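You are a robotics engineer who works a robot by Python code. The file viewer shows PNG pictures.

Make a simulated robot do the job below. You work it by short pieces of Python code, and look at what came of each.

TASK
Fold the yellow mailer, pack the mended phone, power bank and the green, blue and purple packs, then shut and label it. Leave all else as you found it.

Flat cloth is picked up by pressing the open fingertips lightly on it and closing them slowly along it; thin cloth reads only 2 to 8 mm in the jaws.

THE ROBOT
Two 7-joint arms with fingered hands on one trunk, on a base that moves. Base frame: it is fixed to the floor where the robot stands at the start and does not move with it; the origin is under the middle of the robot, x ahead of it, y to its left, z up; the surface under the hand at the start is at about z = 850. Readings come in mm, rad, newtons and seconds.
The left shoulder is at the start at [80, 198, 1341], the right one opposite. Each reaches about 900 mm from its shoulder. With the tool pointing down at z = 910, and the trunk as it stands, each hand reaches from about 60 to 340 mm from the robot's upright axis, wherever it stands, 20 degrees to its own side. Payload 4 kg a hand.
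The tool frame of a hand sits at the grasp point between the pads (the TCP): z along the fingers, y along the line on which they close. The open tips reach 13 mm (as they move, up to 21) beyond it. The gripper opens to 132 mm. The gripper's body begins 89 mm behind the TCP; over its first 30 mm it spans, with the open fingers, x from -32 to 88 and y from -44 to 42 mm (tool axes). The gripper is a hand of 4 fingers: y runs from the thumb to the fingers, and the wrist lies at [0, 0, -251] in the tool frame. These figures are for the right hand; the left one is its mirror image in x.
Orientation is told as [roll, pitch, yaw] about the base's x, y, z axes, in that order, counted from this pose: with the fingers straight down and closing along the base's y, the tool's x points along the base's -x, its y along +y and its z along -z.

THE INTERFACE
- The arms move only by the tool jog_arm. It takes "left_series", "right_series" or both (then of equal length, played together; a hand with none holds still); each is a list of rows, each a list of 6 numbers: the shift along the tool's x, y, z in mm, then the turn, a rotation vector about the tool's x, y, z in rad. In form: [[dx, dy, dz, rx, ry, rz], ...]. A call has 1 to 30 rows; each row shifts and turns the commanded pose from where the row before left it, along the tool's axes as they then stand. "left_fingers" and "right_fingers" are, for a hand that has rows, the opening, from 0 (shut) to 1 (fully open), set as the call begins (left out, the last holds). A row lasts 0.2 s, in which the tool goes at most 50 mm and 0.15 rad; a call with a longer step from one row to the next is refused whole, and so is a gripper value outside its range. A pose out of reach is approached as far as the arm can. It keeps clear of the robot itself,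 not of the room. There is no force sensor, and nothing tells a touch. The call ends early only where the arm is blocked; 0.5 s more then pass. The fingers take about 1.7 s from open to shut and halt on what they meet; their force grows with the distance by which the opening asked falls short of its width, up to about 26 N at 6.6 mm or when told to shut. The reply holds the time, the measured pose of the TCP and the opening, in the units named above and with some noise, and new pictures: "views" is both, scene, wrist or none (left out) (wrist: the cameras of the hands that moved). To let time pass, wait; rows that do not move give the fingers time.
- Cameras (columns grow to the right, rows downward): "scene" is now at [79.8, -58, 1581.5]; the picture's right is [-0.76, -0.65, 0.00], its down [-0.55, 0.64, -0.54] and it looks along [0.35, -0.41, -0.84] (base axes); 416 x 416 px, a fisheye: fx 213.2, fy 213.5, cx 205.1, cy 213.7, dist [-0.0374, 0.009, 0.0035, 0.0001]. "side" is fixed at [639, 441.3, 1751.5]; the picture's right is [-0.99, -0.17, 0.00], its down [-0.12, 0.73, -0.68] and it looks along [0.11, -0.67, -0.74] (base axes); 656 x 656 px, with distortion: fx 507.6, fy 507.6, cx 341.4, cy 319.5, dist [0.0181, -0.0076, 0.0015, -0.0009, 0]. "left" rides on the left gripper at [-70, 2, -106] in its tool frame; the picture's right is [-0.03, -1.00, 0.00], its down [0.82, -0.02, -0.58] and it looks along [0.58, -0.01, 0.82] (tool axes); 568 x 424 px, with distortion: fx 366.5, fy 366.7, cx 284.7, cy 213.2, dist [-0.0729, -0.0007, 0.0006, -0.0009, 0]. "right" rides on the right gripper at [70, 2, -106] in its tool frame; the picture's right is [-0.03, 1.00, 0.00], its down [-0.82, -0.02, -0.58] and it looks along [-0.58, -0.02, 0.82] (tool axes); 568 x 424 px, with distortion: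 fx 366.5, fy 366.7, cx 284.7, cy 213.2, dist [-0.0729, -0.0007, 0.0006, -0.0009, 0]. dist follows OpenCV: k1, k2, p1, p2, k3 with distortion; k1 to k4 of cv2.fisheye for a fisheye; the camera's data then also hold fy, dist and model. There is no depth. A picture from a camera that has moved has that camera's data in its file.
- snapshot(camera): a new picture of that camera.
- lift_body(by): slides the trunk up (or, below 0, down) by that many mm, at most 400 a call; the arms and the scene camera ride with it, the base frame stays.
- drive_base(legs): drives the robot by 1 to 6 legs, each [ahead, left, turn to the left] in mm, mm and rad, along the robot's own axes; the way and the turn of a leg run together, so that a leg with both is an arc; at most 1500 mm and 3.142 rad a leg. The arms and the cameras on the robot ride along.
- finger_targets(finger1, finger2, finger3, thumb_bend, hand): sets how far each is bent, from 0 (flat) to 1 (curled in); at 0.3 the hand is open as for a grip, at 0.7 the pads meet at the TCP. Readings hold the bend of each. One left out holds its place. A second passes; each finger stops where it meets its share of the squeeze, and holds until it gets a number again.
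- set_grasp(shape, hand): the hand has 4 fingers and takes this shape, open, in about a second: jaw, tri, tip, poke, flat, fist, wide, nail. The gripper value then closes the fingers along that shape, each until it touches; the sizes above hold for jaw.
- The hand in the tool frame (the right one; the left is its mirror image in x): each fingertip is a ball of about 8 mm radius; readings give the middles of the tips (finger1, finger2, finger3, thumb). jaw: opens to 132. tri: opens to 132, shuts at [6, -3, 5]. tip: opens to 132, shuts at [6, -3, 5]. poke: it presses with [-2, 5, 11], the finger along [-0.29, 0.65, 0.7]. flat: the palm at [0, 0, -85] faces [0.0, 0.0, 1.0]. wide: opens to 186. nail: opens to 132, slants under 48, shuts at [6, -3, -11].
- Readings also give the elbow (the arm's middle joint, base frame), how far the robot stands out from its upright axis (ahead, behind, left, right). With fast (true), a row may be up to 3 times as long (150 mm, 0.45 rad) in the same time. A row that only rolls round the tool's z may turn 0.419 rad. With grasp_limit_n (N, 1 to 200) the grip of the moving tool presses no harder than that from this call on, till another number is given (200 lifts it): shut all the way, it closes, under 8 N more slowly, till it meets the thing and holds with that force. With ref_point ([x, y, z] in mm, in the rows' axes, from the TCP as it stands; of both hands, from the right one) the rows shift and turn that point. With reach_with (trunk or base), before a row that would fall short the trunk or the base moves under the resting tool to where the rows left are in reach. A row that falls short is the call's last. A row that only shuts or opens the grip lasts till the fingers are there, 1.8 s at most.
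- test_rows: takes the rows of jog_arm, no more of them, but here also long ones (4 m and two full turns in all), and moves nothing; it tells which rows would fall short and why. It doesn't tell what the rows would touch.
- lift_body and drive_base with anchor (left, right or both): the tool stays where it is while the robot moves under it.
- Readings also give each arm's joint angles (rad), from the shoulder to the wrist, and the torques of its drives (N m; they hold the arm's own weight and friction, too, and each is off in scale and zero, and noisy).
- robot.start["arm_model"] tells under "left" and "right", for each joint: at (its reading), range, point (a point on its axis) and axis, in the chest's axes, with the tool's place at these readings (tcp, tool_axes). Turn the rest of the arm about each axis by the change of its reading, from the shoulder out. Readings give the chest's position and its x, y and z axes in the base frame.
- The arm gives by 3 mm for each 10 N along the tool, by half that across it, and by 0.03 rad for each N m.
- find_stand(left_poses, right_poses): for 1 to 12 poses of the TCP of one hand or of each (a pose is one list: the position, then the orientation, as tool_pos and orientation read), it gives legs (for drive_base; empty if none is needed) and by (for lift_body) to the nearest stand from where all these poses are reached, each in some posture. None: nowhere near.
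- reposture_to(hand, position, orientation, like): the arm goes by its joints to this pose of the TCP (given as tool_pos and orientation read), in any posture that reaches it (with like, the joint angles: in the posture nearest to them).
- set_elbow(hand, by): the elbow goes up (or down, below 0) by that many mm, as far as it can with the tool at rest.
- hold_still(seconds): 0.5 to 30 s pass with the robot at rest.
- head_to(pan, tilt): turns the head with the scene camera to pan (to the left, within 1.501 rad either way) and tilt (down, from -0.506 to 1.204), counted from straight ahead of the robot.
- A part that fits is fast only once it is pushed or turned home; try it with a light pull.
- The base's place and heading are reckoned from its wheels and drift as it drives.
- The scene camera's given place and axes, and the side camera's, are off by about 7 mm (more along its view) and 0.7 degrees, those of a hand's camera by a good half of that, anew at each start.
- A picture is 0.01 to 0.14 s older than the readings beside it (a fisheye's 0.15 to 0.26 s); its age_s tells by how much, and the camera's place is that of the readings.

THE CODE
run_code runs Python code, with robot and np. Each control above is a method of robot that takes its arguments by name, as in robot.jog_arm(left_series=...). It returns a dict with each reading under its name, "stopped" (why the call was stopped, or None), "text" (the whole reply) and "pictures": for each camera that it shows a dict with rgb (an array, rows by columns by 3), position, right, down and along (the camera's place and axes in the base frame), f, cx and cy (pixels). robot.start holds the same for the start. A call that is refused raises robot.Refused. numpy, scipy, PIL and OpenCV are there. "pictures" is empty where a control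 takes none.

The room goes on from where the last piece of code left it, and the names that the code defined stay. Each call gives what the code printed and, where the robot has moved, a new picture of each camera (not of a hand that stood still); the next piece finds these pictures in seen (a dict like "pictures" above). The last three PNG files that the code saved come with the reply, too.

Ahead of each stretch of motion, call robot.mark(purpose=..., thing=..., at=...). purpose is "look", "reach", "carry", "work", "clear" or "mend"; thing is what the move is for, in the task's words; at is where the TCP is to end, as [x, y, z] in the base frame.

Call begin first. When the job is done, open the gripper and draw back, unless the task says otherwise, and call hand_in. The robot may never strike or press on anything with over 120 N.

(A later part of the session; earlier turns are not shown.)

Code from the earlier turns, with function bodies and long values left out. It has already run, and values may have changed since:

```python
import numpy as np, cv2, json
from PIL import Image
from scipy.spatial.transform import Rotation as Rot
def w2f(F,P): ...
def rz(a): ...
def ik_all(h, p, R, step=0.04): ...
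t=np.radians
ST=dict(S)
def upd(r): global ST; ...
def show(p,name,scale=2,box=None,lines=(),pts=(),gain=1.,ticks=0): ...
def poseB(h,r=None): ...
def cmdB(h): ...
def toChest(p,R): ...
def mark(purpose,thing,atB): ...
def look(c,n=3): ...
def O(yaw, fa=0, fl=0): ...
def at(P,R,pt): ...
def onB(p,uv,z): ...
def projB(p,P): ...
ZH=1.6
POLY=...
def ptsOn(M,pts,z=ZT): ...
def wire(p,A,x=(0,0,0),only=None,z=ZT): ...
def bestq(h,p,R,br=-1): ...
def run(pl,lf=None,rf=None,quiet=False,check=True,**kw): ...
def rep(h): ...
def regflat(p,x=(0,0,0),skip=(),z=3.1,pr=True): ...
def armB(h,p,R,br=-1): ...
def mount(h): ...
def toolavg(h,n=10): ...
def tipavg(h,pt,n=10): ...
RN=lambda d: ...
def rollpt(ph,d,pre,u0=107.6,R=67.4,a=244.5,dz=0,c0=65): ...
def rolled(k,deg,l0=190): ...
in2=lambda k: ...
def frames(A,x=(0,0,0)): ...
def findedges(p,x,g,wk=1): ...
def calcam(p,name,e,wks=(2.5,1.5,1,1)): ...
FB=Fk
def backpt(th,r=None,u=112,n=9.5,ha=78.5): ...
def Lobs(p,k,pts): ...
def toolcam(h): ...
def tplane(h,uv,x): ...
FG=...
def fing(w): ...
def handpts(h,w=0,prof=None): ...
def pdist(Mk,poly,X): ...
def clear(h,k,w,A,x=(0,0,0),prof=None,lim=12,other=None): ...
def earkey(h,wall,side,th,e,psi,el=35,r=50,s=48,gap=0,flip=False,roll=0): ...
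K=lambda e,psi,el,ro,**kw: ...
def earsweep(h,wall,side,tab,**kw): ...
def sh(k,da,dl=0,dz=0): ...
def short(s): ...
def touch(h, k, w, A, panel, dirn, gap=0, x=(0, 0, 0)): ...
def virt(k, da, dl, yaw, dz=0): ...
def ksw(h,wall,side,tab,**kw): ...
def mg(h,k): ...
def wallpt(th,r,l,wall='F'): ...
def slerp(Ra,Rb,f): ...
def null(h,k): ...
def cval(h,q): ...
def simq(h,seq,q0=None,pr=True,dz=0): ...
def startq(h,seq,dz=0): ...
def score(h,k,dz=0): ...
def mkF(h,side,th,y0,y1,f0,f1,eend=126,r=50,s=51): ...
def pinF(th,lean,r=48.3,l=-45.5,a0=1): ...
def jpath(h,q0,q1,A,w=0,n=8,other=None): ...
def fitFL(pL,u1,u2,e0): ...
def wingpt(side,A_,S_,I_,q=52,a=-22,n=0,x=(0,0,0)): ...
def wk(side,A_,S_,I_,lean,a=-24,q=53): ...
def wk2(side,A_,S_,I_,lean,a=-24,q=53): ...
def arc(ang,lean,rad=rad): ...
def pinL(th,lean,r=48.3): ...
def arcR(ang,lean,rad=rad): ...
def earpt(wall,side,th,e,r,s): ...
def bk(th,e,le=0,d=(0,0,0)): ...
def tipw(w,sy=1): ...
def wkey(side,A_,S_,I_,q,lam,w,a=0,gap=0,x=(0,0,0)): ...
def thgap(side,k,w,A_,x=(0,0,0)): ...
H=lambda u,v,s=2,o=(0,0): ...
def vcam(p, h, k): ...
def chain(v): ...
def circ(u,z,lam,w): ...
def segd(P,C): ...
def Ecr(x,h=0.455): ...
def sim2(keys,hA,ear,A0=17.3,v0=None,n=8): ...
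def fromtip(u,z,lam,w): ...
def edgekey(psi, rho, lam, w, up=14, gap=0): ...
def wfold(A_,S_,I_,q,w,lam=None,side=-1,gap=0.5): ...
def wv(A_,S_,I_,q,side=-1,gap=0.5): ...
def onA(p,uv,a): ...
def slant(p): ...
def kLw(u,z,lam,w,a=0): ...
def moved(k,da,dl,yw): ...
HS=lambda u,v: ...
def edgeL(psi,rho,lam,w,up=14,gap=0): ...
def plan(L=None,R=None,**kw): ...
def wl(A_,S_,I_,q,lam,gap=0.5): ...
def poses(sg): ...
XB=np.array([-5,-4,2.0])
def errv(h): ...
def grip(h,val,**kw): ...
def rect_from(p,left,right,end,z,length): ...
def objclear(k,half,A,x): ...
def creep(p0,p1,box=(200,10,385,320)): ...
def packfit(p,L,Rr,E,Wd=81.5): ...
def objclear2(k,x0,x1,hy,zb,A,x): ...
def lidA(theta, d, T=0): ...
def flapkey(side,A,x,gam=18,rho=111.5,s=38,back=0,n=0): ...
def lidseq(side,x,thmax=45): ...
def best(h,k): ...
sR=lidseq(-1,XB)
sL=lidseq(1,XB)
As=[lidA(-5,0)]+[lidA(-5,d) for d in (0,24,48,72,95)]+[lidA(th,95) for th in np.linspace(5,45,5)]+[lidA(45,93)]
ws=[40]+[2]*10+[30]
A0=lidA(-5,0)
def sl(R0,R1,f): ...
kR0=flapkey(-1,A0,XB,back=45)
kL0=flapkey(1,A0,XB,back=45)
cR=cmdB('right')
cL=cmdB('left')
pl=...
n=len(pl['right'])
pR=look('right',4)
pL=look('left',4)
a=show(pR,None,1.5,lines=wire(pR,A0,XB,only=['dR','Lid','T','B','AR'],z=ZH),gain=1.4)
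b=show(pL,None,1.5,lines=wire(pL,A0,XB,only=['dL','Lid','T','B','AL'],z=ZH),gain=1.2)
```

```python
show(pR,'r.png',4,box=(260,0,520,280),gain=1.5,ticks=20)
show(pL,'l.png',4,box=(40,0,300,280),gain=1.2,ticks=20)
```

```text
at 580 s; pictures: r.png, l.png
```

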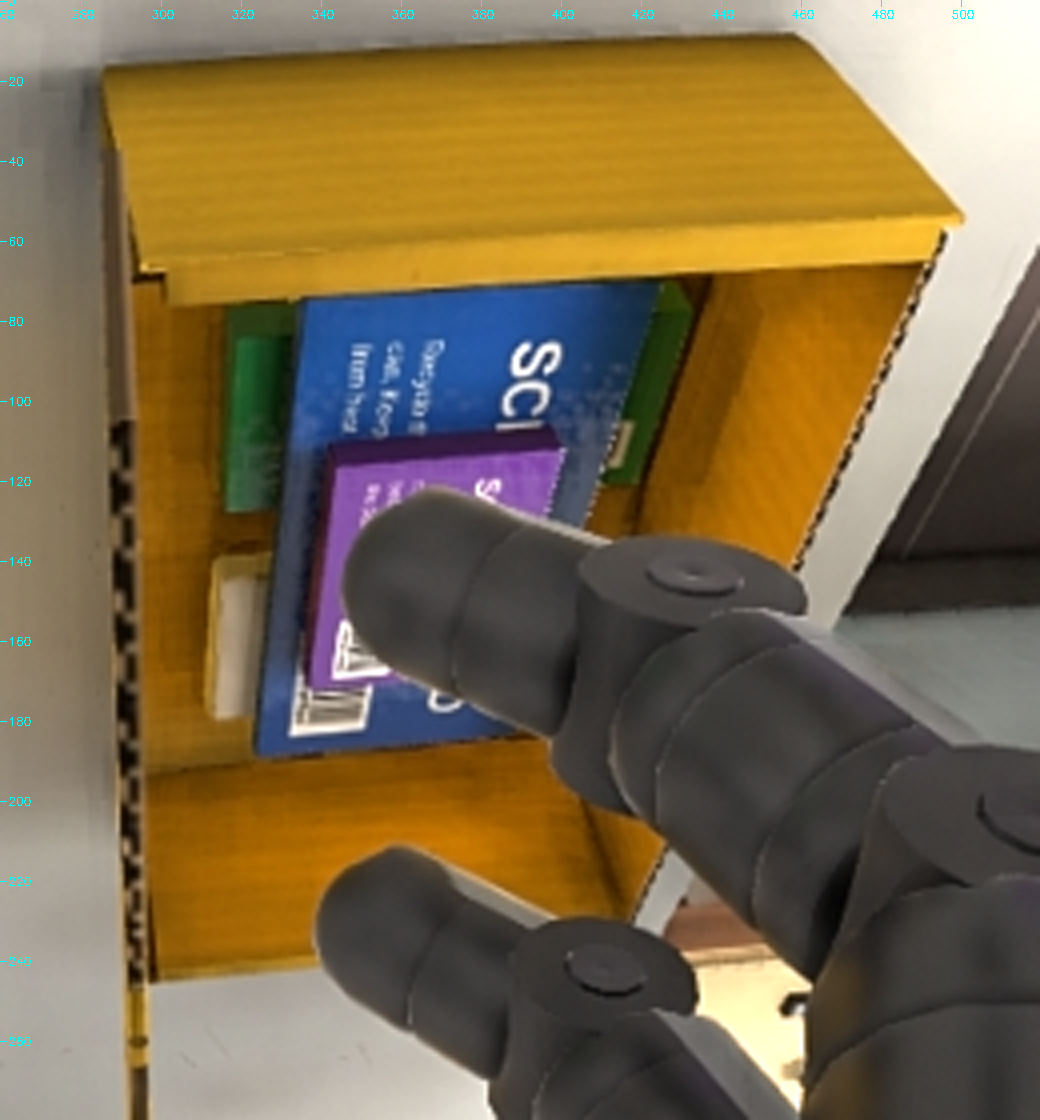

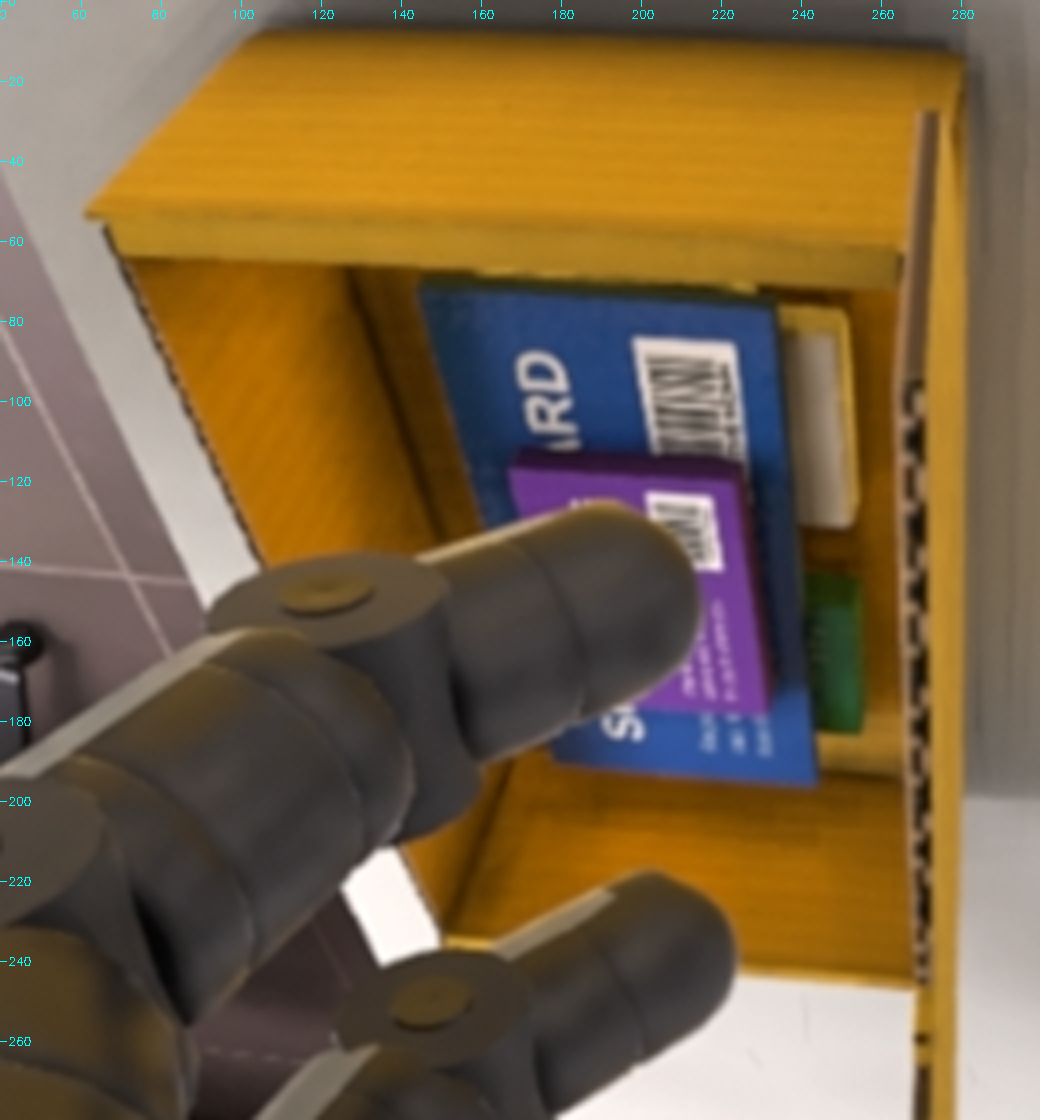

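```python
hR=lambda u,v:np.array(H(u,v,4,(260,0)));hL=lambda u,v:np.array(H(u,v,4,(40,0)))
for nm,p,hh,pts in (('R',pR,hR,[((104,67),0.3),((800,32),0.3),((140,270),80.3),((965,220),80.3),((166,305),81),((922,262),81)]),
                    ('L',pL,hL,[((966,58),0.3),((258,30),0.3),((84,216),80.3),((130,257),81),((900,283),81)])):
    for uv,z in pts: print(nm,uv,z,onB(p,hh(*uv),z).round(1))
obs=[(pR,'dR',(271,-176.4),hR(120,421)),(pR,'dR',(218,-176.4),hR(111,150)),(pR,'dR',(295,-109),hR(137,987)),
     (pL,'dL',(271,176.4),hL(913,381)),(pL,'dL',(218,176.4),hL(929,112)),(pL,'dL',(295,109),hL(925,985))]
M=frames(A0,XB)
for p,k,q,uv in obs:
    P=ptsOn(M[k],[q],ZH)[0];print(k,q,P.round(1),projB(p,[P])[0].round(1),uv.round(1),onB(p,uv,P[2]).round(1))
print(poseB('right')[0],poseB('left')[0], ST['time'])
```

```text
R (104, 67) 0.3 [[  72.3 -121.9    0.3]]
R (800, 32) 0.3 [[ -81.9 -128.1    0.3]]
R (140, 270) 80.3 [[  74.  -122.4   80.3]]
R (965, 220) 80.3 [[ -80.5 -128.9   80.3]]
R (166, 305) 81 [[  69.1 -115.6   81. ]]
R (922, 262) 81 [[ -75.1 -120.6   81. ]]
L (966, 58) 0.3 [[ 67.1 120.2   0.3]]
L (258, 30) 0.3 [[-88.4 115.5   0.3]]
L (84, 216) 80.3 [[-87.5 116.3  80.3]]
L (130, 257) 81 [[-81.1 108.7  81. ]]
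L (900, 283) 81 [[ 63.8 115.7  81. ]]
dR (271, -176.4) [  94.6 -177.   195.4] [280.4 104. ] [289.6 104.9] [[  90.9 -176.4  195.4]]
dR (218, -176.4) [  89.9 -177.2  142.6] [280.   36.5] [287.4  37.1] [[  86.4 -176.7  142.6]]
dR (295, -109) [  94.3 -109.6  219.3] [285.1 247.6] [293.9 246.4] [[  89.9 -110.1  219.3]]
dL (271, 176.4) [ 82.2 175.6 195.4] [274.9  97.1] [267.9  94.9] [[ 79.5 176.2 195.4]]
dL (218, 176.4) [ 77.6 175.4 142.6] [277.7  30.7] [271.9  27.6] [[ 74.8 176.6 142.6]]
dL (295, 109) [ 86.7 108.3 219.3] [274.6 246.5] [270.9 245.9] [[ 84.9 108.5 219.3]]
[  98.52033405 -163.753314    235.3       ] [ 87.46445569 162.50561316 236.5       ] 579.5
at 580 s; pictures: none, as the robot has not moved
```

```python
xR=np.array([-8.3,-4.3,2.]);xL=np.array([-6.8,-3.1,2.]);XB=(xR+xL)/2
kR=flapkey(-1,A0,xR);kL=flapkey(1,A0,xL)
mark('reach','yellow mailer dust flaps',kR[0])
run(plan(R=[kR],L=[kL],v=18),lf=22/132,rf=22/132)
r=upd(robot.jog_arm(left_series=[[0]*6],right_series=[[0]*6],left_fingers=0.,right_fingers=0.,grasp_limit_n=8))
print(ST['left_gripper_width'],ST['right_gripper_width'],ST['left_fingertips'],ST['right_fingertips'],ST['time'])
rep('left');rep('right')
```

```text
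left at [ 82.3 147.3 192.9] err [ 1.1 -1.3 -0.7] rot [ 0.001  0.001 -0.001] w 21.1 q [ 0.08  0.34  0.94  0.53  1.25 -2.42 -2.14] chest 1418.1
right at [  91.2 -150.1  193.5] err [ 1.  -0.6 -0.1] rot [-0.001  0.001 -0.002] w 21.5 q [ 0.03  0.53  0.6   0.72  1.34 -2.53 -2.1 ] chest 1418.1
0.4 0.0 [[-17.7, 10.3, 4.7], [18.2, 8.6, 5.0], [17.3, -5.2, 4.7], [-18.8, -4.9, 5.1]] [[17.2, 7.9, 4.4], [-17.9, 7.4, 4.5], [-18.9, -7.6, 7.0], [18.9, -5.4, 5.5]] 583.4
left at [ 82.5 147.4 192.8] err [ 1.2 -1.2 -0.8] rot [ 0.002 -0.001 -0.006] w 0.4 q [ 0.08  0.34  0.94  0.53  1.25 -2.42 -2.14] chest 1417.3
right at [  90.8 -150.2  193.6] err [ 0.7 -0.7 -0. ] rot [ 0.001  0.001 -0.003] w 0.0 q [ 0.03  0.52  0.6   0.72  1.34 -2.53 -2.1 ] chest 1417.3
at 583 s; pictures: scene, right, left, side
```

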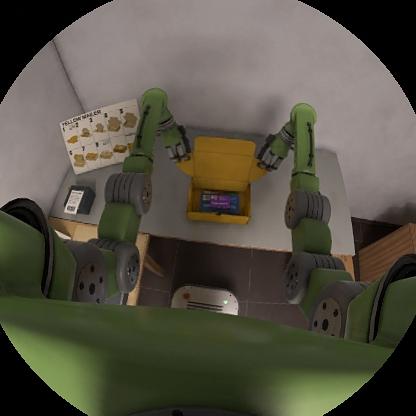

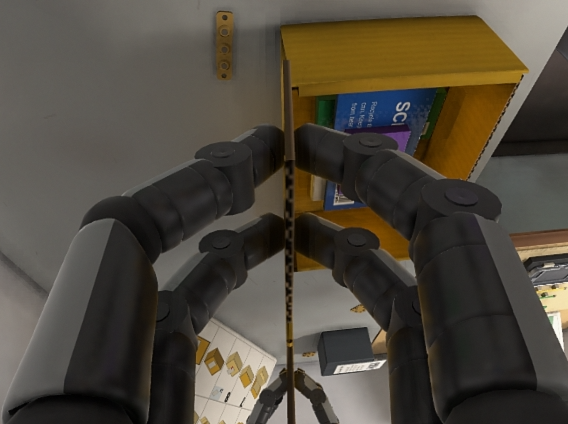

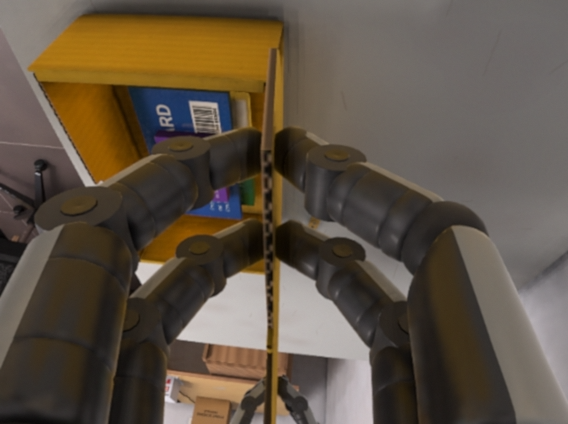

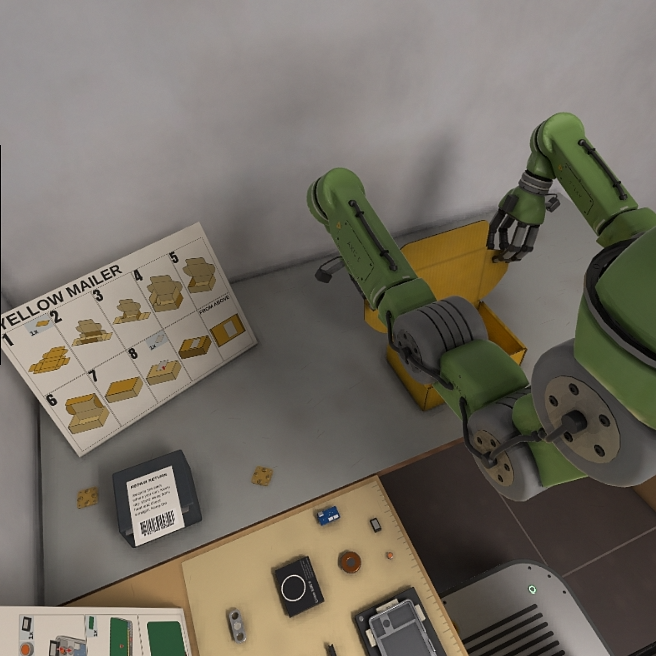

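```python
ds=np.linspace(0,96,9)[1:]
kRs=[flapkey(-1,lidA(-5,d),xR) for d in ds];kLs=[flapkey(1,lidA(-5,d),xL) for d in ds]
mark('work','yellow mailer dust flaps',kRs[-1][0])
pl=plan(R=kRs,L=kLs,v=15,w=0.11);print(len(pl['left']))
run(pl)
print(ST['left_fingertips'],ST['right_fingertips'])
A1=lidA(-5,96)
pR=look('right',3);pL=look('left',3);pS=look('side',3)
a=show(pR,None,1.5,lines=wire(pR,A1,xR,only=['dR','Lid','T','B','AR','SR'],z=ZH),gain=1.4)
b=show(pL,None,1.5,lines=wire(pL,A1,xL,only=['dL','Lid','T','B','AL','SL'],z=ZH),gain=1.2)
Image.fromarray(np.hstack([a,b])).save('h.png')
```

```text
17
left at [ 44.  102.6 197.7] err [ 0.4 -1.   0.7] rot [ 0.001 -0.001 -0.002] w 0.4 q [-0.22 -0.22  1.41  0.72  0.63 -2.12 -0.49] chest 1416.0
right at [  51.2 -109.2  196.2] err [ 1.7 -2.  -0.8] rot [-0.005 -0.003 -0.002] w 0.0 q [-0.24 -0.04  1.06  1.01  0.74 -2.27 -0.49] chest 1416.0
[[-18.0, 8.6, 3.8], [18.0, 7.5, 5.0], [18.4, -5.7, 4.9], [-18.8, -4.9, 5.1]] [[18.6, 7.3, 4.3], [-17.7, 7.2, 4.7], [-17.8, -5.8, 6.3], [18.7, -7.1, 4.7]]
at 587 s; pictures: scene, right, left, side, h.png
```

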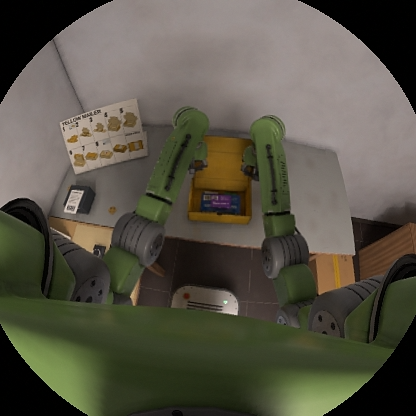

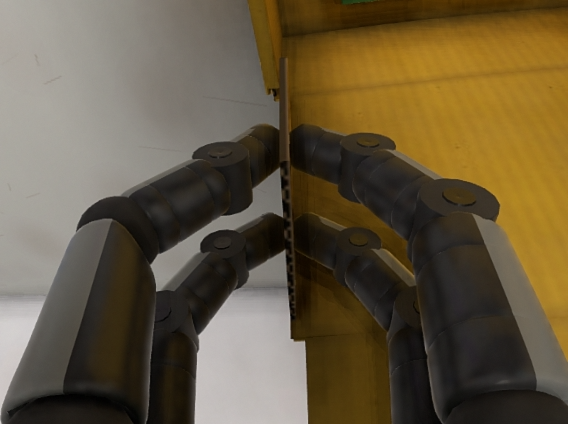

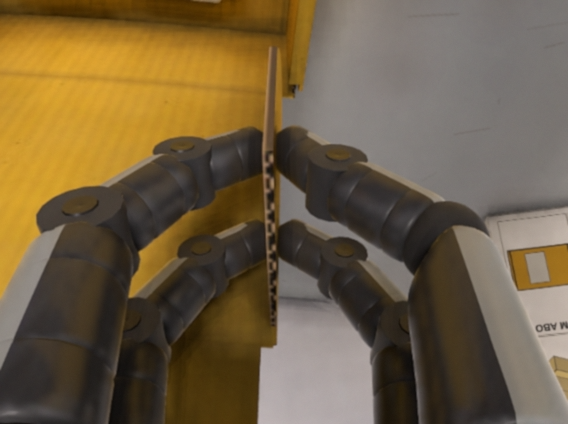

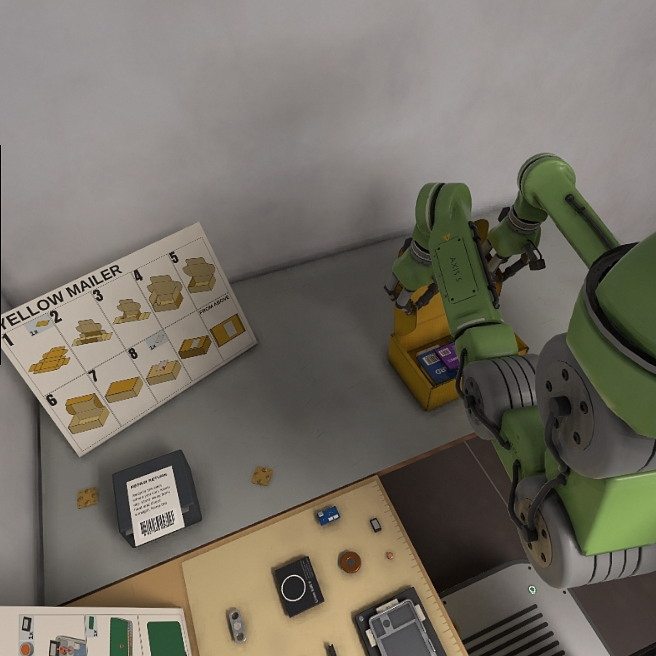

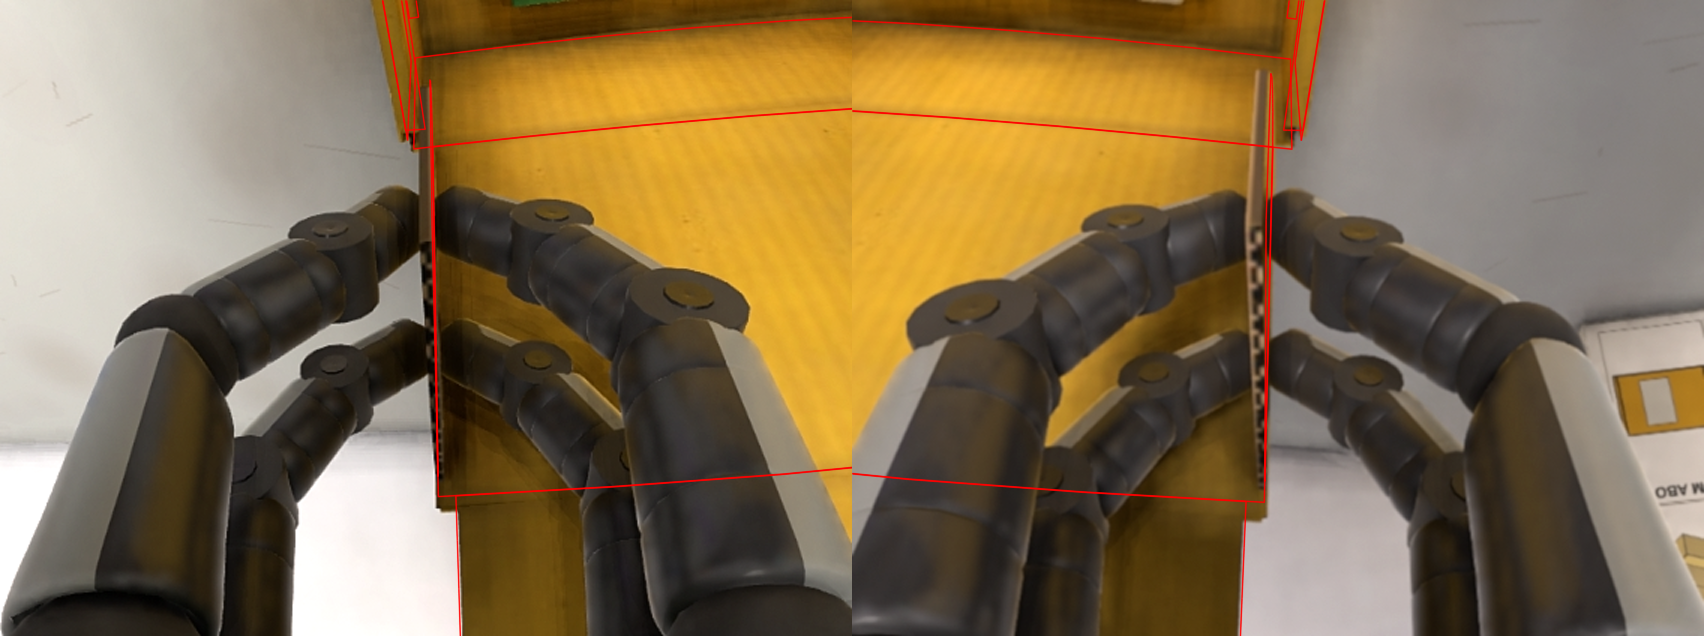

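```python
a=show(pR,None,7,box=(235,0,315,130),gain=1.7,ticks=10);b=show(pL,None,7,box=(250,0,330,130),gain=1.4,ticks=10)
Image.fromarray(np.hstack([a,b])).save('h.png')
for p,x,k,s in ((pR,xR,'dR',-1),(pL,xL,'dL',1)):
    M=frames(A1,x);print(k,projB(p,ptsOn(M[k],[(154,s*109),(162,s*131),(179,s*150),(218,s*176.4)],ZH)).round(1).tolist())
    print(' wall inner top',projB(p,ptsOn(M['base'],[(72,s*110.25),(55,s*110.25),(35,s*110.25),(20,s*110.25)],81)).round(1).tolist())
```

```text
dR [[288.0, 98.3], [287.4, 74.7], [286.9, 60.5], [286.2, 52.9]]
 wall inner top [[283.6, 84.1], [279.6, 57.4], [274.4, 22.0], [269.9, -7.7]]
dL [[280.0, 98.5], [280.1, 74.1], [279.8, 58.8], [278.8, 48.5]]
 wall inner top [[284.2, 84.0], [287.8, 56.5], [292.6, 20.3], [296.7, -10.0]]
at 587 s; pictures: h.png
```

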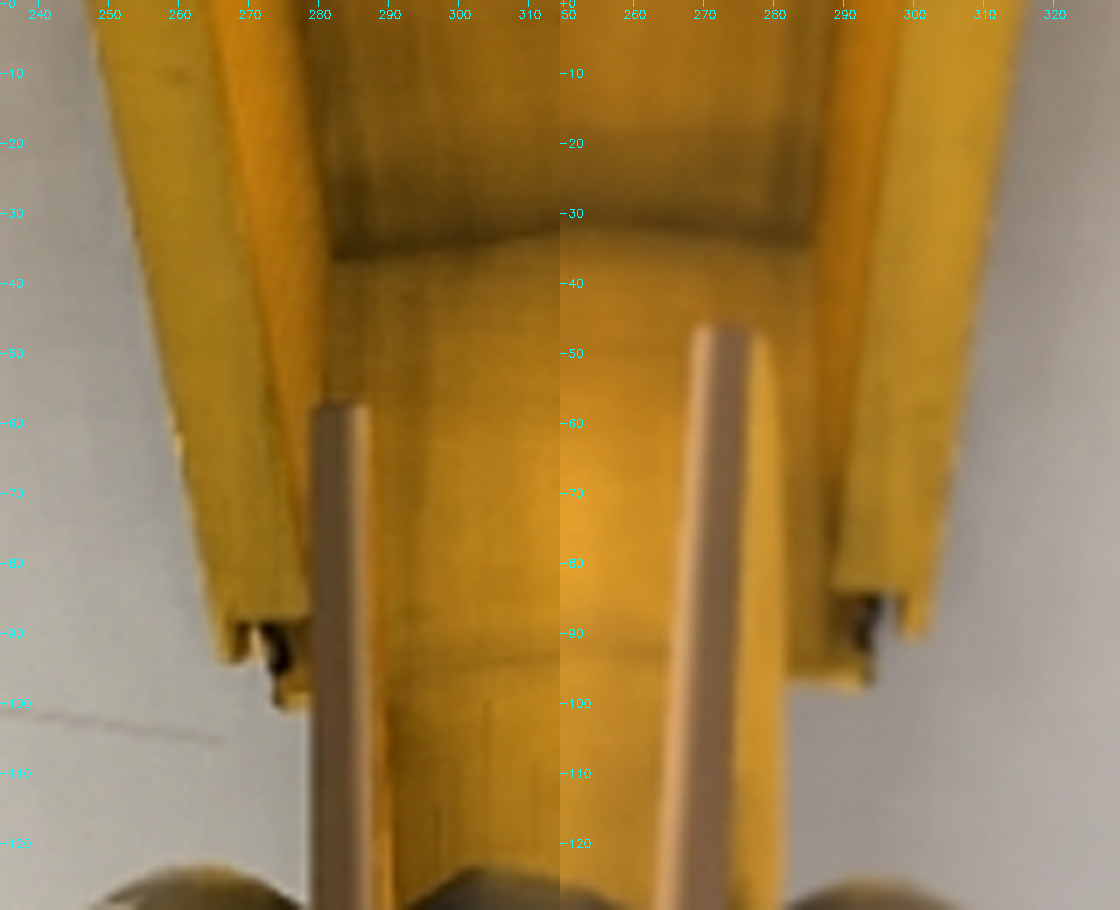

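```python
ths=np.linspace(-5,48,7)[1:]
kRs=[flapkey(-1,lidA(th,96.5),xR) for th in ths];kLs=[flapkey(1,lidA(th,95),xL) for th in ths]
simq('right',kRs+[flapkey(-1,lidA(48,93),xR,back=45)]);simq('left',kLs+[flapkey(1,lidA(48,93),xL,back=45)])
print(clear('right',kRs[-1],2,lidA(48,96.5),xR,lim=30));print(clear('left',kLs[-1],2,lidA(48,95),xL,lim=30))
mark('work','yellow mailer lid',kRs[-1][0])
pl=plan(R=kRs,L=kLs,v=11,w=0.08);print(len(pl['left']))
run(pl)
print(ST['left_fingertips'],ST['right_fingertips'])
A1=lidA(48,96)
pR=look('right',3);pL=look('left',3);pS=look('side',3)
a=show(pR,None,1.5,lines=wire(pR,A1,xR,only=['dR','Lid','T','B','AR','SR'],z=ZH),gain=1.4)
b=show(pL,None,1.5,lines=wire(pL,A1,xL,only=['dL','Lid','T','B','AL','SL'],z=ZH),gain=1.2)
Image.fromarray(np.hstack([a,b])).save('h.png')
```

```text
right margin 0.63 0.70 0.60 0.51 0.45 0.45 0.32 
   body 179 169 163 162 165 170 176 
   end [-0.58 -0.84  0.47  1.93 -0.65 -0.77 -0.36]
left margin 0.25 0.31 0.33 0.24 0.21 0.26 0.14 
   body 161 152 151 156 165 176 194 
   end [-0.73 -1.01  0.8   1.71 -0.81 -0.99  0.01]
dR:th.0 -0.5, Lid:f2.0 10.4, T:f2.1.25 15.1, SR:th.0 18.0, IR:th.0 19.5, AR:th.0 21.0, eFR:th.0 25.2
dL:th.0 -0.5, Lid:f2.0 10.7, T:f2.1.25 15.8, SL:th.0 17.6, IL:th.0 19.0, AL:th.0 21.1, eFL:th.0 25.1
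14
left at [-49.   99.9 129.9] err [-2.3 -1.2  3.3] rot [-0.001 -0.002  0.002] w 0.4 q [-0.59 -0.88  0.8   1.59 -0.79 -0.86 -0.09] chest 1415.5
right at [ -42.1 -111.4  126.7] err [-1.2 -1.4  0. ] rot [-0.004 -0.003 -0.003] w 0.0 q [-0.5  -0.69  0.45  1.81 -0.61 -0.73 -0.39] chest 1415.5
[[-18.0, 8.6, 3.8], [18.0, 7.5, 5.0], [18.4, -5.7, 4.9], [-18.8, -4.9, 5.1]] [[18.6, 7.3, 4.3], [-17.4, 6.8, 5.1], [-18.3, -6.3, 6.5], [18.7, -7.1, 4.7]]
at 590 s; pictures: scene, right, left, side, h.png
```

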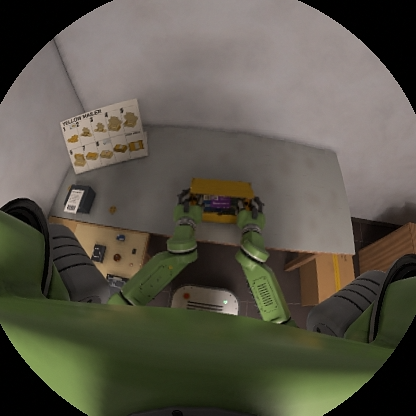

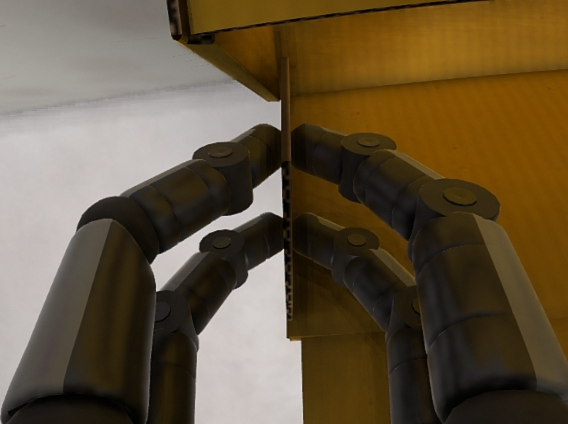

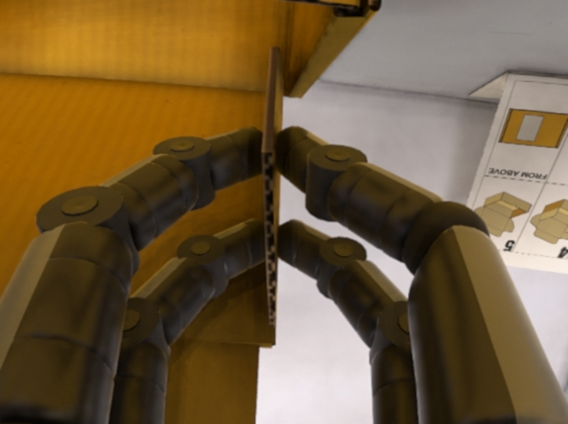

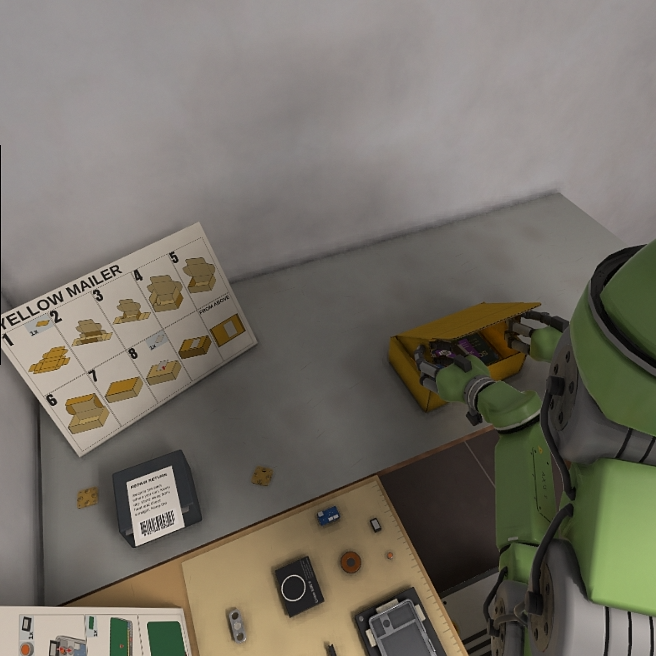

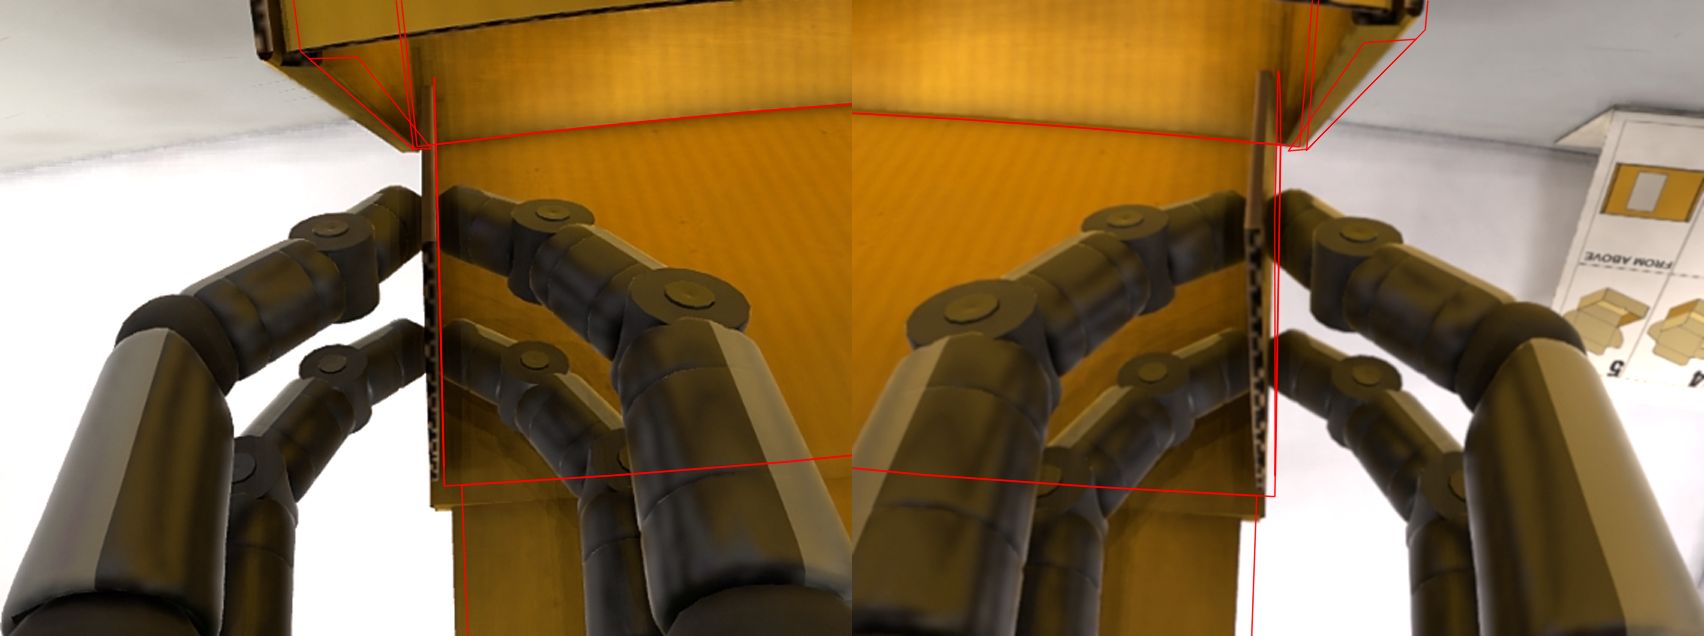

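```python
A1=lidA(48,96)
show(pS,'s.png',6,box=(380,285,560,420),lines=wire(pS,A1,XB,only=['Lid','T','F','AL','AR','dL'],z=ZH),gain=1.4)
a=show(pR,None,5,box=(150,0,300,120),gain=1.7,ticks=20);b=show(pL,None,5,box=(255,0,405,120),gain=1.4,ticks=20)
Image.fromarray(np.hstack([a,b])).save('h.png')
```

```text
at 590 s; pictures: s.png, h.png
```

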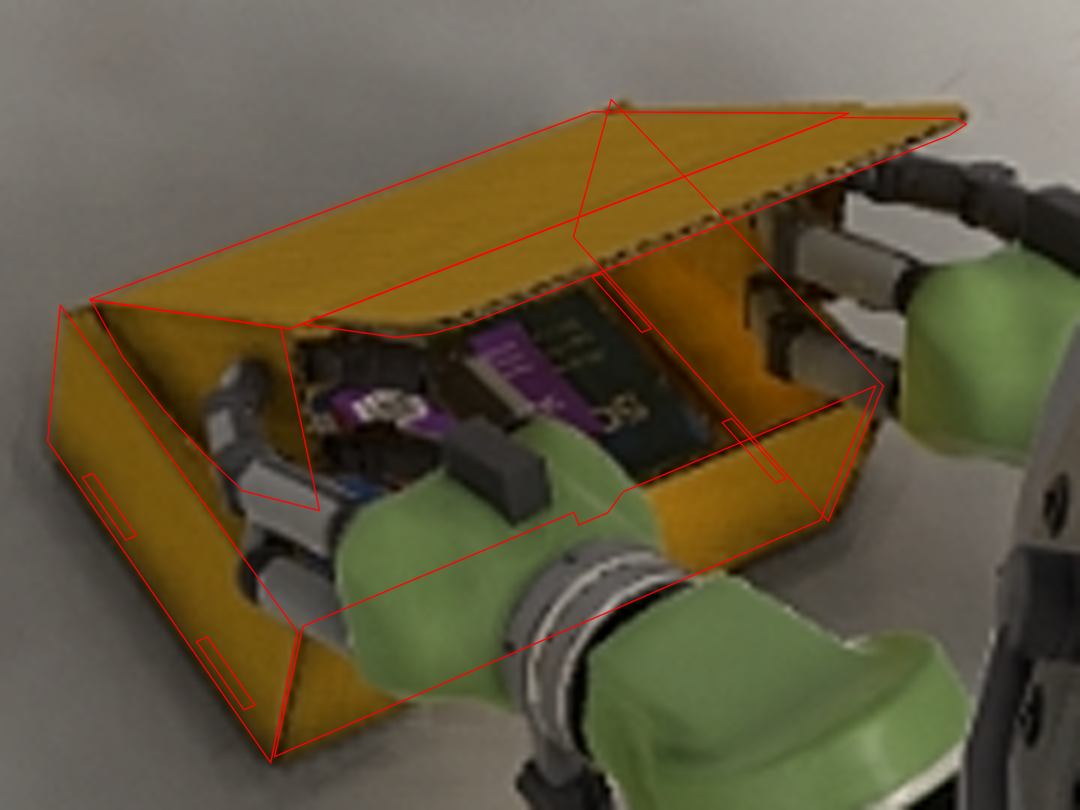

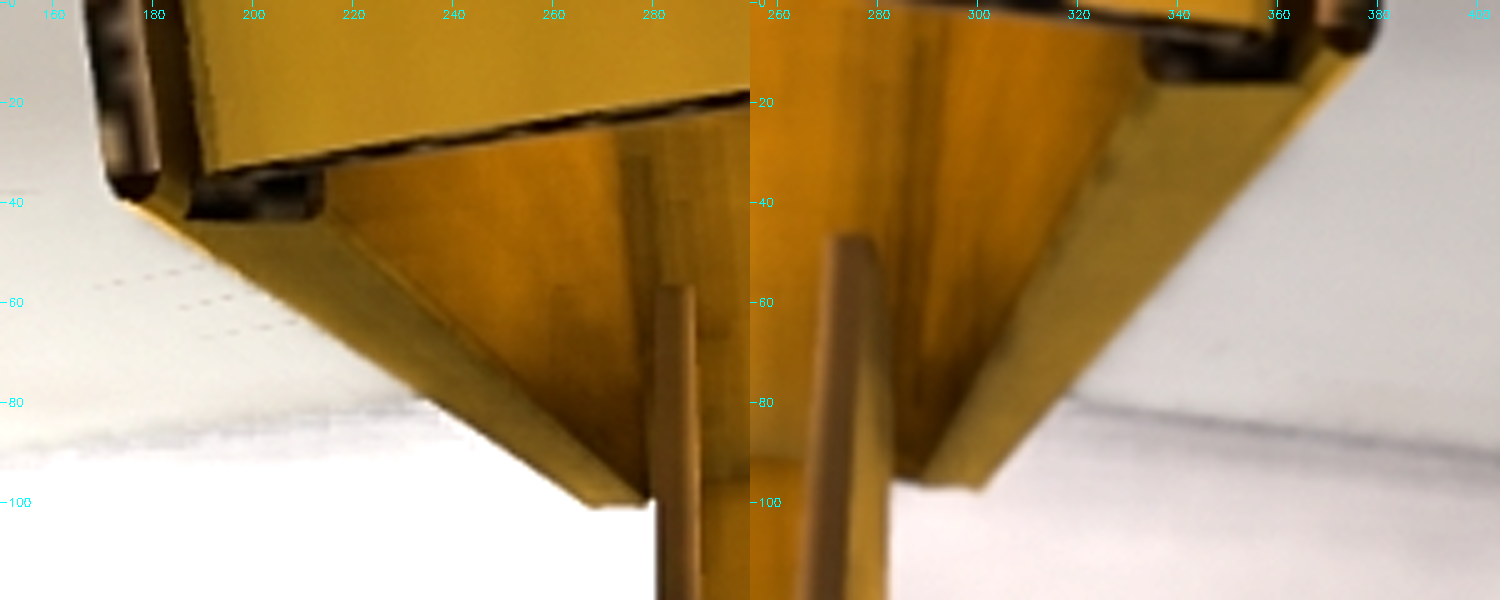

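```python
hR=lambda u,v:np.array(H(u,v,5,(150,0)));hL=lambda u,v:np.array(H(u-750,v,5,(255,0)))
for nm,p,hh,pts in (('R',pR,hR,[((130,200),80.3),((186,218),81),((322,218),81),((205,172),78.4),((740,92),78.4),((742,108),78.4),((590,507),81),((645,507),81)]),
                    ('L',pL,hL,[((1355,55),80.3),((1298,84),81),((1152,84),81),((1258,30),78.4),((983,489),81),((925,487),81)])):
    for uv,z in pts: print(nm,uv,z,onB(p,hh(*uv),z)[0].round(1))
print(w2f(FB,pR['position']).round(1),w2f(FB,pL['position']).round(1))
print(FG)
```

```text
R (130, 200) 80.3 [ -84.5 -130.9   80.3]
R (186, 218) 81 [ -82.9 -128.9   81. ]
R (322, 218) 81 [ -79.8 -123.3   81. ]
R (205, 172) 78.4 [ -80.6 -128.4   78.4]
R (740, 92) 78.4 [ -81.7 -103.1   78.4]
R (742, 108) 78.4 [ -79.3 -103.    78.4]
R (590, 507) 81 [  60.1 -124.2   81. ]
R (645, 507) 81 [  67.5 -117.9   81. ]
L (1355, 55) 80.3 [-96.6 110.4  80.3]
L (1298, 84) 81 [-94.6 108.8  81. ]
L (1152, 84) 81 [-92.3 103.3  81. ]
L (1258, 30) 78.4 [-92.6 107.5  78.4]
L (983, 489) 81 [ 40.9 115.3  81. ]
L (925, 487) 81 [ 44.3 109.1  81. ]
[-170.3 -104.3  105.4] [-170.    87.7  107.5]
{132: [(74, 5), (68, -20), (55, -51)], 55: [(36, 5), (45, -17), (52, -48)], 33: [(24.5, 5), (35, -16), (45, -47)], 0: [(8, 5), (23, -13), (39, -43)]}
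at 590 s; pictures: none, as the robot has not moved
```

```python
XB=np.array([-8.5,-6.5,2.2])
def tuckkey(th,T,q,over,fa,x,lc=-12,r=7.3,B=None):
    A=lidA(th,89,T)
    if B is not None: A['B']=B;A['Lid']=th+90-B
    M=frames(A,x)['T']
    P=(M@np.array([300.5+q+r*np.sin(t(over)),lc,0.35-r*np.cos(t(over)),1]))[:3]
    return at(P,rz(t(x[2]))@O(0,fa,0),(-18,0,5))
def lidkey(th,x,rho=122,lc=66,r=9.,fa=0,fl=0,B=None):
    A=lidA(th,89,0)
    if B is not None: A['B']=B;A['Lid']=th+90-B
    M=frames(A,x)['Lid'];P=(M@np.array([153+rho,lc,0.35-r,1]))[:3]
    return at(P,rz(t(x[2]))@O(180,fa,fl),(-18,0,5))
TS=[(48,0,72.5,20,0),(48,17,72.5,20,14),(49,35,72.5,20,28),(51,60,72,0,30),(53,80,69.5,0,30),(55,95,66.5,0,30),(58,109,62,0,30),(62,110,55,0,30),(66,106,46,0,30)]
LS=[(48,45),(48,38),(49,30),(51,18),(53,9),(55,9),(58,9),(62,9),(66,9)]
kRs=[tuckkey(*s,XB) for s in TS];kLs=[lidkey(th,XB,r=r,lc=72,fl=-6) for th,r in LS]
for s,kr,kl in zip(TS,kRs,kLs):
    A=lidA(s[0],89,s[1]);print(s,kr[0].round(0),kl[0].round(0),clear('right',kr,110,A,XB,lim=12,other=(kl,15)),'|',clear('left',kl,15,A,XB,lim=12))
cR=cmdB('right');cL=cmdB('left')
bR=flapkey(-1,lidA(48,92),xR,back=40);bL=flapkey(1,lidA(48,92),xL,back=40)
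pre=(kRs[0][0]+[-6,0,16],kRs[0][1])
plR=[bR,(np.array([-122,-105,180.]),O(0,62,0)),(np.array([-142,-70,235.]),O(1,35,0)),(np.array([-128,-32,256.]),O(2,8,0)),pre]
plL=[bL,(np.array([-100,150,165.]),O(180,58,0)),(np.array([-75,190,205.]),O(180,35,-8)),(np.array([-20,150,235.]),O(181,8,-10)),(kLs[0][0]+[0,10,10],kLs[0][1])]
pl=plan(R=plR,L=plL,v=30);n=len(pl['left']);print(n)
for i in range(n):
    kr,kl=pl['right'][i],pl['left'][i];w=min(110,30+max(0,i-4)*15)
    print(i,kr[0].round(0),kl[0].round(0),clear('right',kr,w,lidA(48,89),XB,lim=20,other=(kl,30)),'|',clear('left',kl,30,lidA(48,89),XB,lim=20),'||',clear('left',kl,30,lidA(35,89),XB,lim=8),clear('right',kr,w,lidA(35,89),XB,lim=8))
simq('right',pl['right']+kRs);simq('left',pl['left']+kLs+[lidkey(th,XB,lc=72,fl=-6) for th in (75,90)]);
```

```text
(48, 0, 72.5, 20, 0) [-109.  -22.  238.] [ 23.  67. 199.] T:f3.0 -0.9, HAND f2.2-cam 35 | 
(48, 17, 72.5, 20, 14) [-124.  -23.  216.] [ 19.  67. 194.] T:f2.0 -0.9 | 
(49, 35, 72.5, 20, 28) [-135.  -23.  187.] [ 12.  67. 187.] T:f2.0 -0.9 | 
(51, 60, 72, 0, 30) [-134.  -23.  148.] [  1.  66. 175.] T:f2.0 -0.9 | Lid:th.0 8.5
(53, 80, 69.5, 0, 30) [-124.  -23.  121.] [ -8.  66. 165.] T:f2.0 -1.0 | Lid:th.0 -0.5, dL:th.0.5 11.9
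(55, 95, 66.5, 0, 30) [-111.  -22.  105.] [-11.  66. 161.] T:f2.0 -1.0 | Lid:th.0 -0.6, dL:th.0.5 12.0
(58, 109, 62, 0, 30) [-97. -22.  93.] [-15.  66. 156.] T:f2.0 -0.9, F:f2.0 11.9 | Lid:th.0 -0.6
(62, 110, 55, 0, 30) [-96. -22.  89.] [-20.  66. 149.] T:f3.0 -1.0, F:f2.0 8.6 | Lid:th.0 -0.7
(66, 106, 46, 0, 30) [-99. -22.  89.] [-24.  65. 142.] T:f2.0 -1.0, F:f2.0 7.5 | Lid:th.0 -0.7
15
0 [ -49. -111.  129.] [-58. 101. 131.] dR:th.0 5.1, Lid:f2.0 12.4, T:f2.1 16.4 | dL:th.0 11.7, Lid:f2.0 12.9, T:f2.0.75 16.7 ||  
1 [ -70. -114.  139.] [-82. 101. 141.] dR:th.0 14.6 | dL:f2.0 19.5 ||  
2 [ -94. -113.  153.] [-94. 120. 153.]  |  ||  
3 [-115. -108.  172.] [-100.  150.  165.]  |  ||  
4 [-126. -102.  187.] [-97. 167. 177.]  |  ||  
5 [-133.  -95.  203.] [-89. 181. 190.] T:f2.0 18.1 |  ||  
6 [-138.  -86.  217.] [-79. 189. 201.] T:f2.0 19.5 |  ||  
7 [-141.  -76.  229.] [-69. 189. 211.]  |  ||  
8 [-142.  -68.  237.] [-55. 181. 221.]  |  ||  
9 [-140.  -58.  244.] [-39. 168. 230.]  |  ||  
10 [-137.  -49.  250.] [-24. 154. 235.]  |  ||  
11 [-133.  -40.  255.] [ -9. 137. 233.]  |  ||  
12 [-128.  -31.  256.] [  5. 113. 226.]  |  ||  
13 [-119.  -25.  255.] [ 19.  87. 214.] T:f2.0 16.9 |  ||  
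14 [-115.  -22.  254.] [ 23.  77. 209.] T:f3.0 14.8 |  ||  
right margin 0.46 0.39 0.31 0.24 0.20 0.20 0.20 0.22 0.24 0.26 0.18 0.03 0.03 -1.00 -1.00 0.02 0.32 0.41 0.42 0.47 0.52 0.56 0.57 0.56 
   body 171 172 180 194 200 199 198 194 190 185 181 177 178 0 0 179 184 197 199 196 194 191 191 191 
   end [-0.69 -0.59  0.8   1.6   0.2  -1.65 -0.46]
left margin 0.23 0.15 0.03 0.01 0.03 0.05 0.10 0.16 0.16 0.04 0.02 0.05 0.12 0.21 0.26 0.29 0.29 0.27 0.27 0.28 0.29 0.28 0.29 0.30 0.33 0.40 
   body 177 186 170 135 108 92 87 90 99 115 137 156 174 189 195 195 193 189 184 180 179 178 176 174 172 171 
   end [-0.23 -0.32  1.26  0.77  0.8  -2.07 -0.56]
at 590 s; pictures: none, as the robot has not moved
```

```python
for fa in (8,14,20,26):
    k=tuckkey(48,0,72.5,20,fa,XB);b=best('right',k);b2=best('right',(k[0]+[-6,0,16],k[1]));print('R fa',fa,round(b[0],2),round(b[1]),b[2].round(2),round(b2[0],2))
A48=lidA(48,89)
for p,opts in (((-95,150,165),[(180,55,-15),(180,50,-30),(180,40,-20),(165,50,-25),(195,50,-25)]),((-60,175,195),[(180,35,-20),(180,25,-20),(180,30,-35),(165,30,-25),(195,30,-25),(180,15,-15)]),((-15,140,215),[(180,10,-15),(180,0,-15),(180,10,-30)])):
    for o in opts:
        k=(np.array(p,float),O(*o));b=simq('left',[k],pr=False)[0];print(p,o,round(b[0],2),round(b[1]),b[2].round(2),clear('left',k,30,A48,XB,lim=20))
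print([ (j['range']) for j in robot.start['arm_model']['left']['joints']] if 'joints' in robot.start['arm_model']['left'] else robot.start['arm_model']['left'].keys())
```

```text
R fa 8 0.17 181 [-0.55 -0.54  1.48  1.18  1.06 -2.68  0.02] 0.09
R fa 14 0.29 183 [-0.59 -0.57  1.37  1.37  0.91 -2.57 -0.07] 0.22
R fa 20 0.41 187 [-0.63 -0.59  1.25  1.54  0.75 -2.44 -0.15] 0.34
R fa 26 0.54 191 [-0.68 -0.6   1.12  1.7   0.59 -2.32 -0.23] 0.46
(-95, 150, 165) (180, 55, -15) 0.07 100 [-0.03 -1.08  0.75  1.99  0.38 -0.82 -1.38] 
(-95, 150, 165) (180, 50, -30) 0.22 82 [ 0.28 -0.94  0.7   2.    0.98 -1.26 -1.59] 
(-95, 150, 165) (180, 40, -20) 0.14 87 [ 0.14 -1.01  0.95  1.89  0.78 -1.4  -1.31] 
(-95, 150, 165) (165, 50, -25) 0.19 87 [ 0.19 -0.96  0.69  2.03  0.82 -1.16 -1.79] 
(-95, 150, 165) (195, 50, -25) 0.17 85 [ 0.19 -0.98  0.73  2.01  0.82 -1.15 -1.28] 
(-60, 175, 195) (180, 35, -20) 0.25 88 [ 0.24 -0.9   1.17  1.69  0.93 -1.71 -1.21] 
(-60, 175, 195) (180, 25, -20) 0.28 91 [ 0.23 -0.87  1.38  1.45  1.03 -1.94 -1.06] 
(-60, 175, 195) (180, 30, -35) 0.37 90 [ 0.41 -0.78  1.25  1.43  1.36 -1.99 -1.15] 
(-60, 175, 195) (165, 30, -25) 0.33 91 [ 0.3  -0.82  1.23  1.57  1.12 -1.9  -1.39] 
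(-60, 175, 195) (195, 30, -25) 0.28 86 [ 0.3  -0.88  1.3   1.52  1.1  -1.87 -0.9 ] 
(-60, 175, 195) (180, 15, -15) 0.09 101 [ 0.16 -0.82  1.57  1.18  1.01 -2.11 -0.91] 
(-15, 140, 215) (180, 10, -15) 0.05 139 [ 0.05 -0.52  1.61  0.86  1.06 -2.22 -0.73] 
(-15, 140, 215) (180, 0, -15) 0.03 161 [ 0.05 -0.31  1.63  0.56  1.18 -2.39 -0.6 ] 
(-15, 140, 215) (180, 10, -30) 0.13 137 [ 0.2  -0.46  1.52  0.84  1.36 -2.25 -0.79] 
dict_keys(['at', 'range', 'point', 'axis', 'slides', 'tcp', 'tool_axes'])
at 590 s; pictures: none, as the robot has not moved
```

```python
print(robot.start['arm_model']['left']['range']); print(w2f(FB,ST['left_elbow']),w2f(FB,ST['right_elbow']))
for p,o in (((-75,101,140),(180,66,0)),((-80,140,145),(180,62,0)),((-60,175,155),(180,55,0)),((-60,175,155),(180,55,15)),((-20,180,165),(180,45,0)),((-20,180,165),(180,40,-10)),((20,160,185),(180,20,-10)),((25,110,195),(180,8,-8))):
    k=(np.array(p,float),O(*o));pc_,Rc=toChest(*k);c=[x for x in ik_all('left',pc_,Rc,0.05) if x[1][5]<0 and x[0]>0.02]
    print(p,o,clear('left',k,30,A48,XB,lim=20))
    print('    ',' '.join('%.2f/%d/%.1f'%(x[0],cval('left',x[1]),x[1][2]) for x in c[::2]))
```

```text
[[-1.8675, 1.8675], [-1.15192, 2.16421], [-0.45379, 1.65806], [0.03491, 2.56563], [-2.86234, 2.86234], [-2.86234, 2.86234], [-3.00197, 3.00197]]
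[-526.02872622  257.67013257  287.6       ] [-541.7102803  -249.50015329  263.6       ]
(-75, 101, 140) (180, 66, 0) dL:f3.0 16.6, Lid:f2.0 19.5, T:f2.0 19.6
     0.08/174/0.9 0.30/178/0.6
(-80, 140, 145) (180, 62, 0) dL:f2.0 14.8
     0.03/141/0.9 0.27/149/0.5
(-60, 175, 155) (180, 55, 0) 
     0.10/109/0.9 0.33/122/0.5
(-60, 175, 155) (180, 55, 15) 
     0.02/131/1.1 0.22/139/0.8 0.45/152/0.3
(-20, 180, 165) (180, 45, 0) 
     0.05/100/1.4 0.22/110/1.1 0.41/124/0.8 0.51/145/0.4
(-20, 180, 165) (180, 40, -10) 
     0.04/85/1.5 0.20/95/1.3 0.38/109/1.0 0.58/130/0.7 0.36/165/0.2
(20, 160, 185) (180, 20, -10) 
     0.06/131/1.6 0.29/142/1.4 0.57/158/1.1 0.60/178/0.8 0.42/211/0.2
(25, 110, 195) (180, 8, -8) 
     0.10/170/1.6 0.33/177/1.3 0.43/188/1.1 0.22/204/0.7
at 590 s; pictures: none, as the robot has not moved
```

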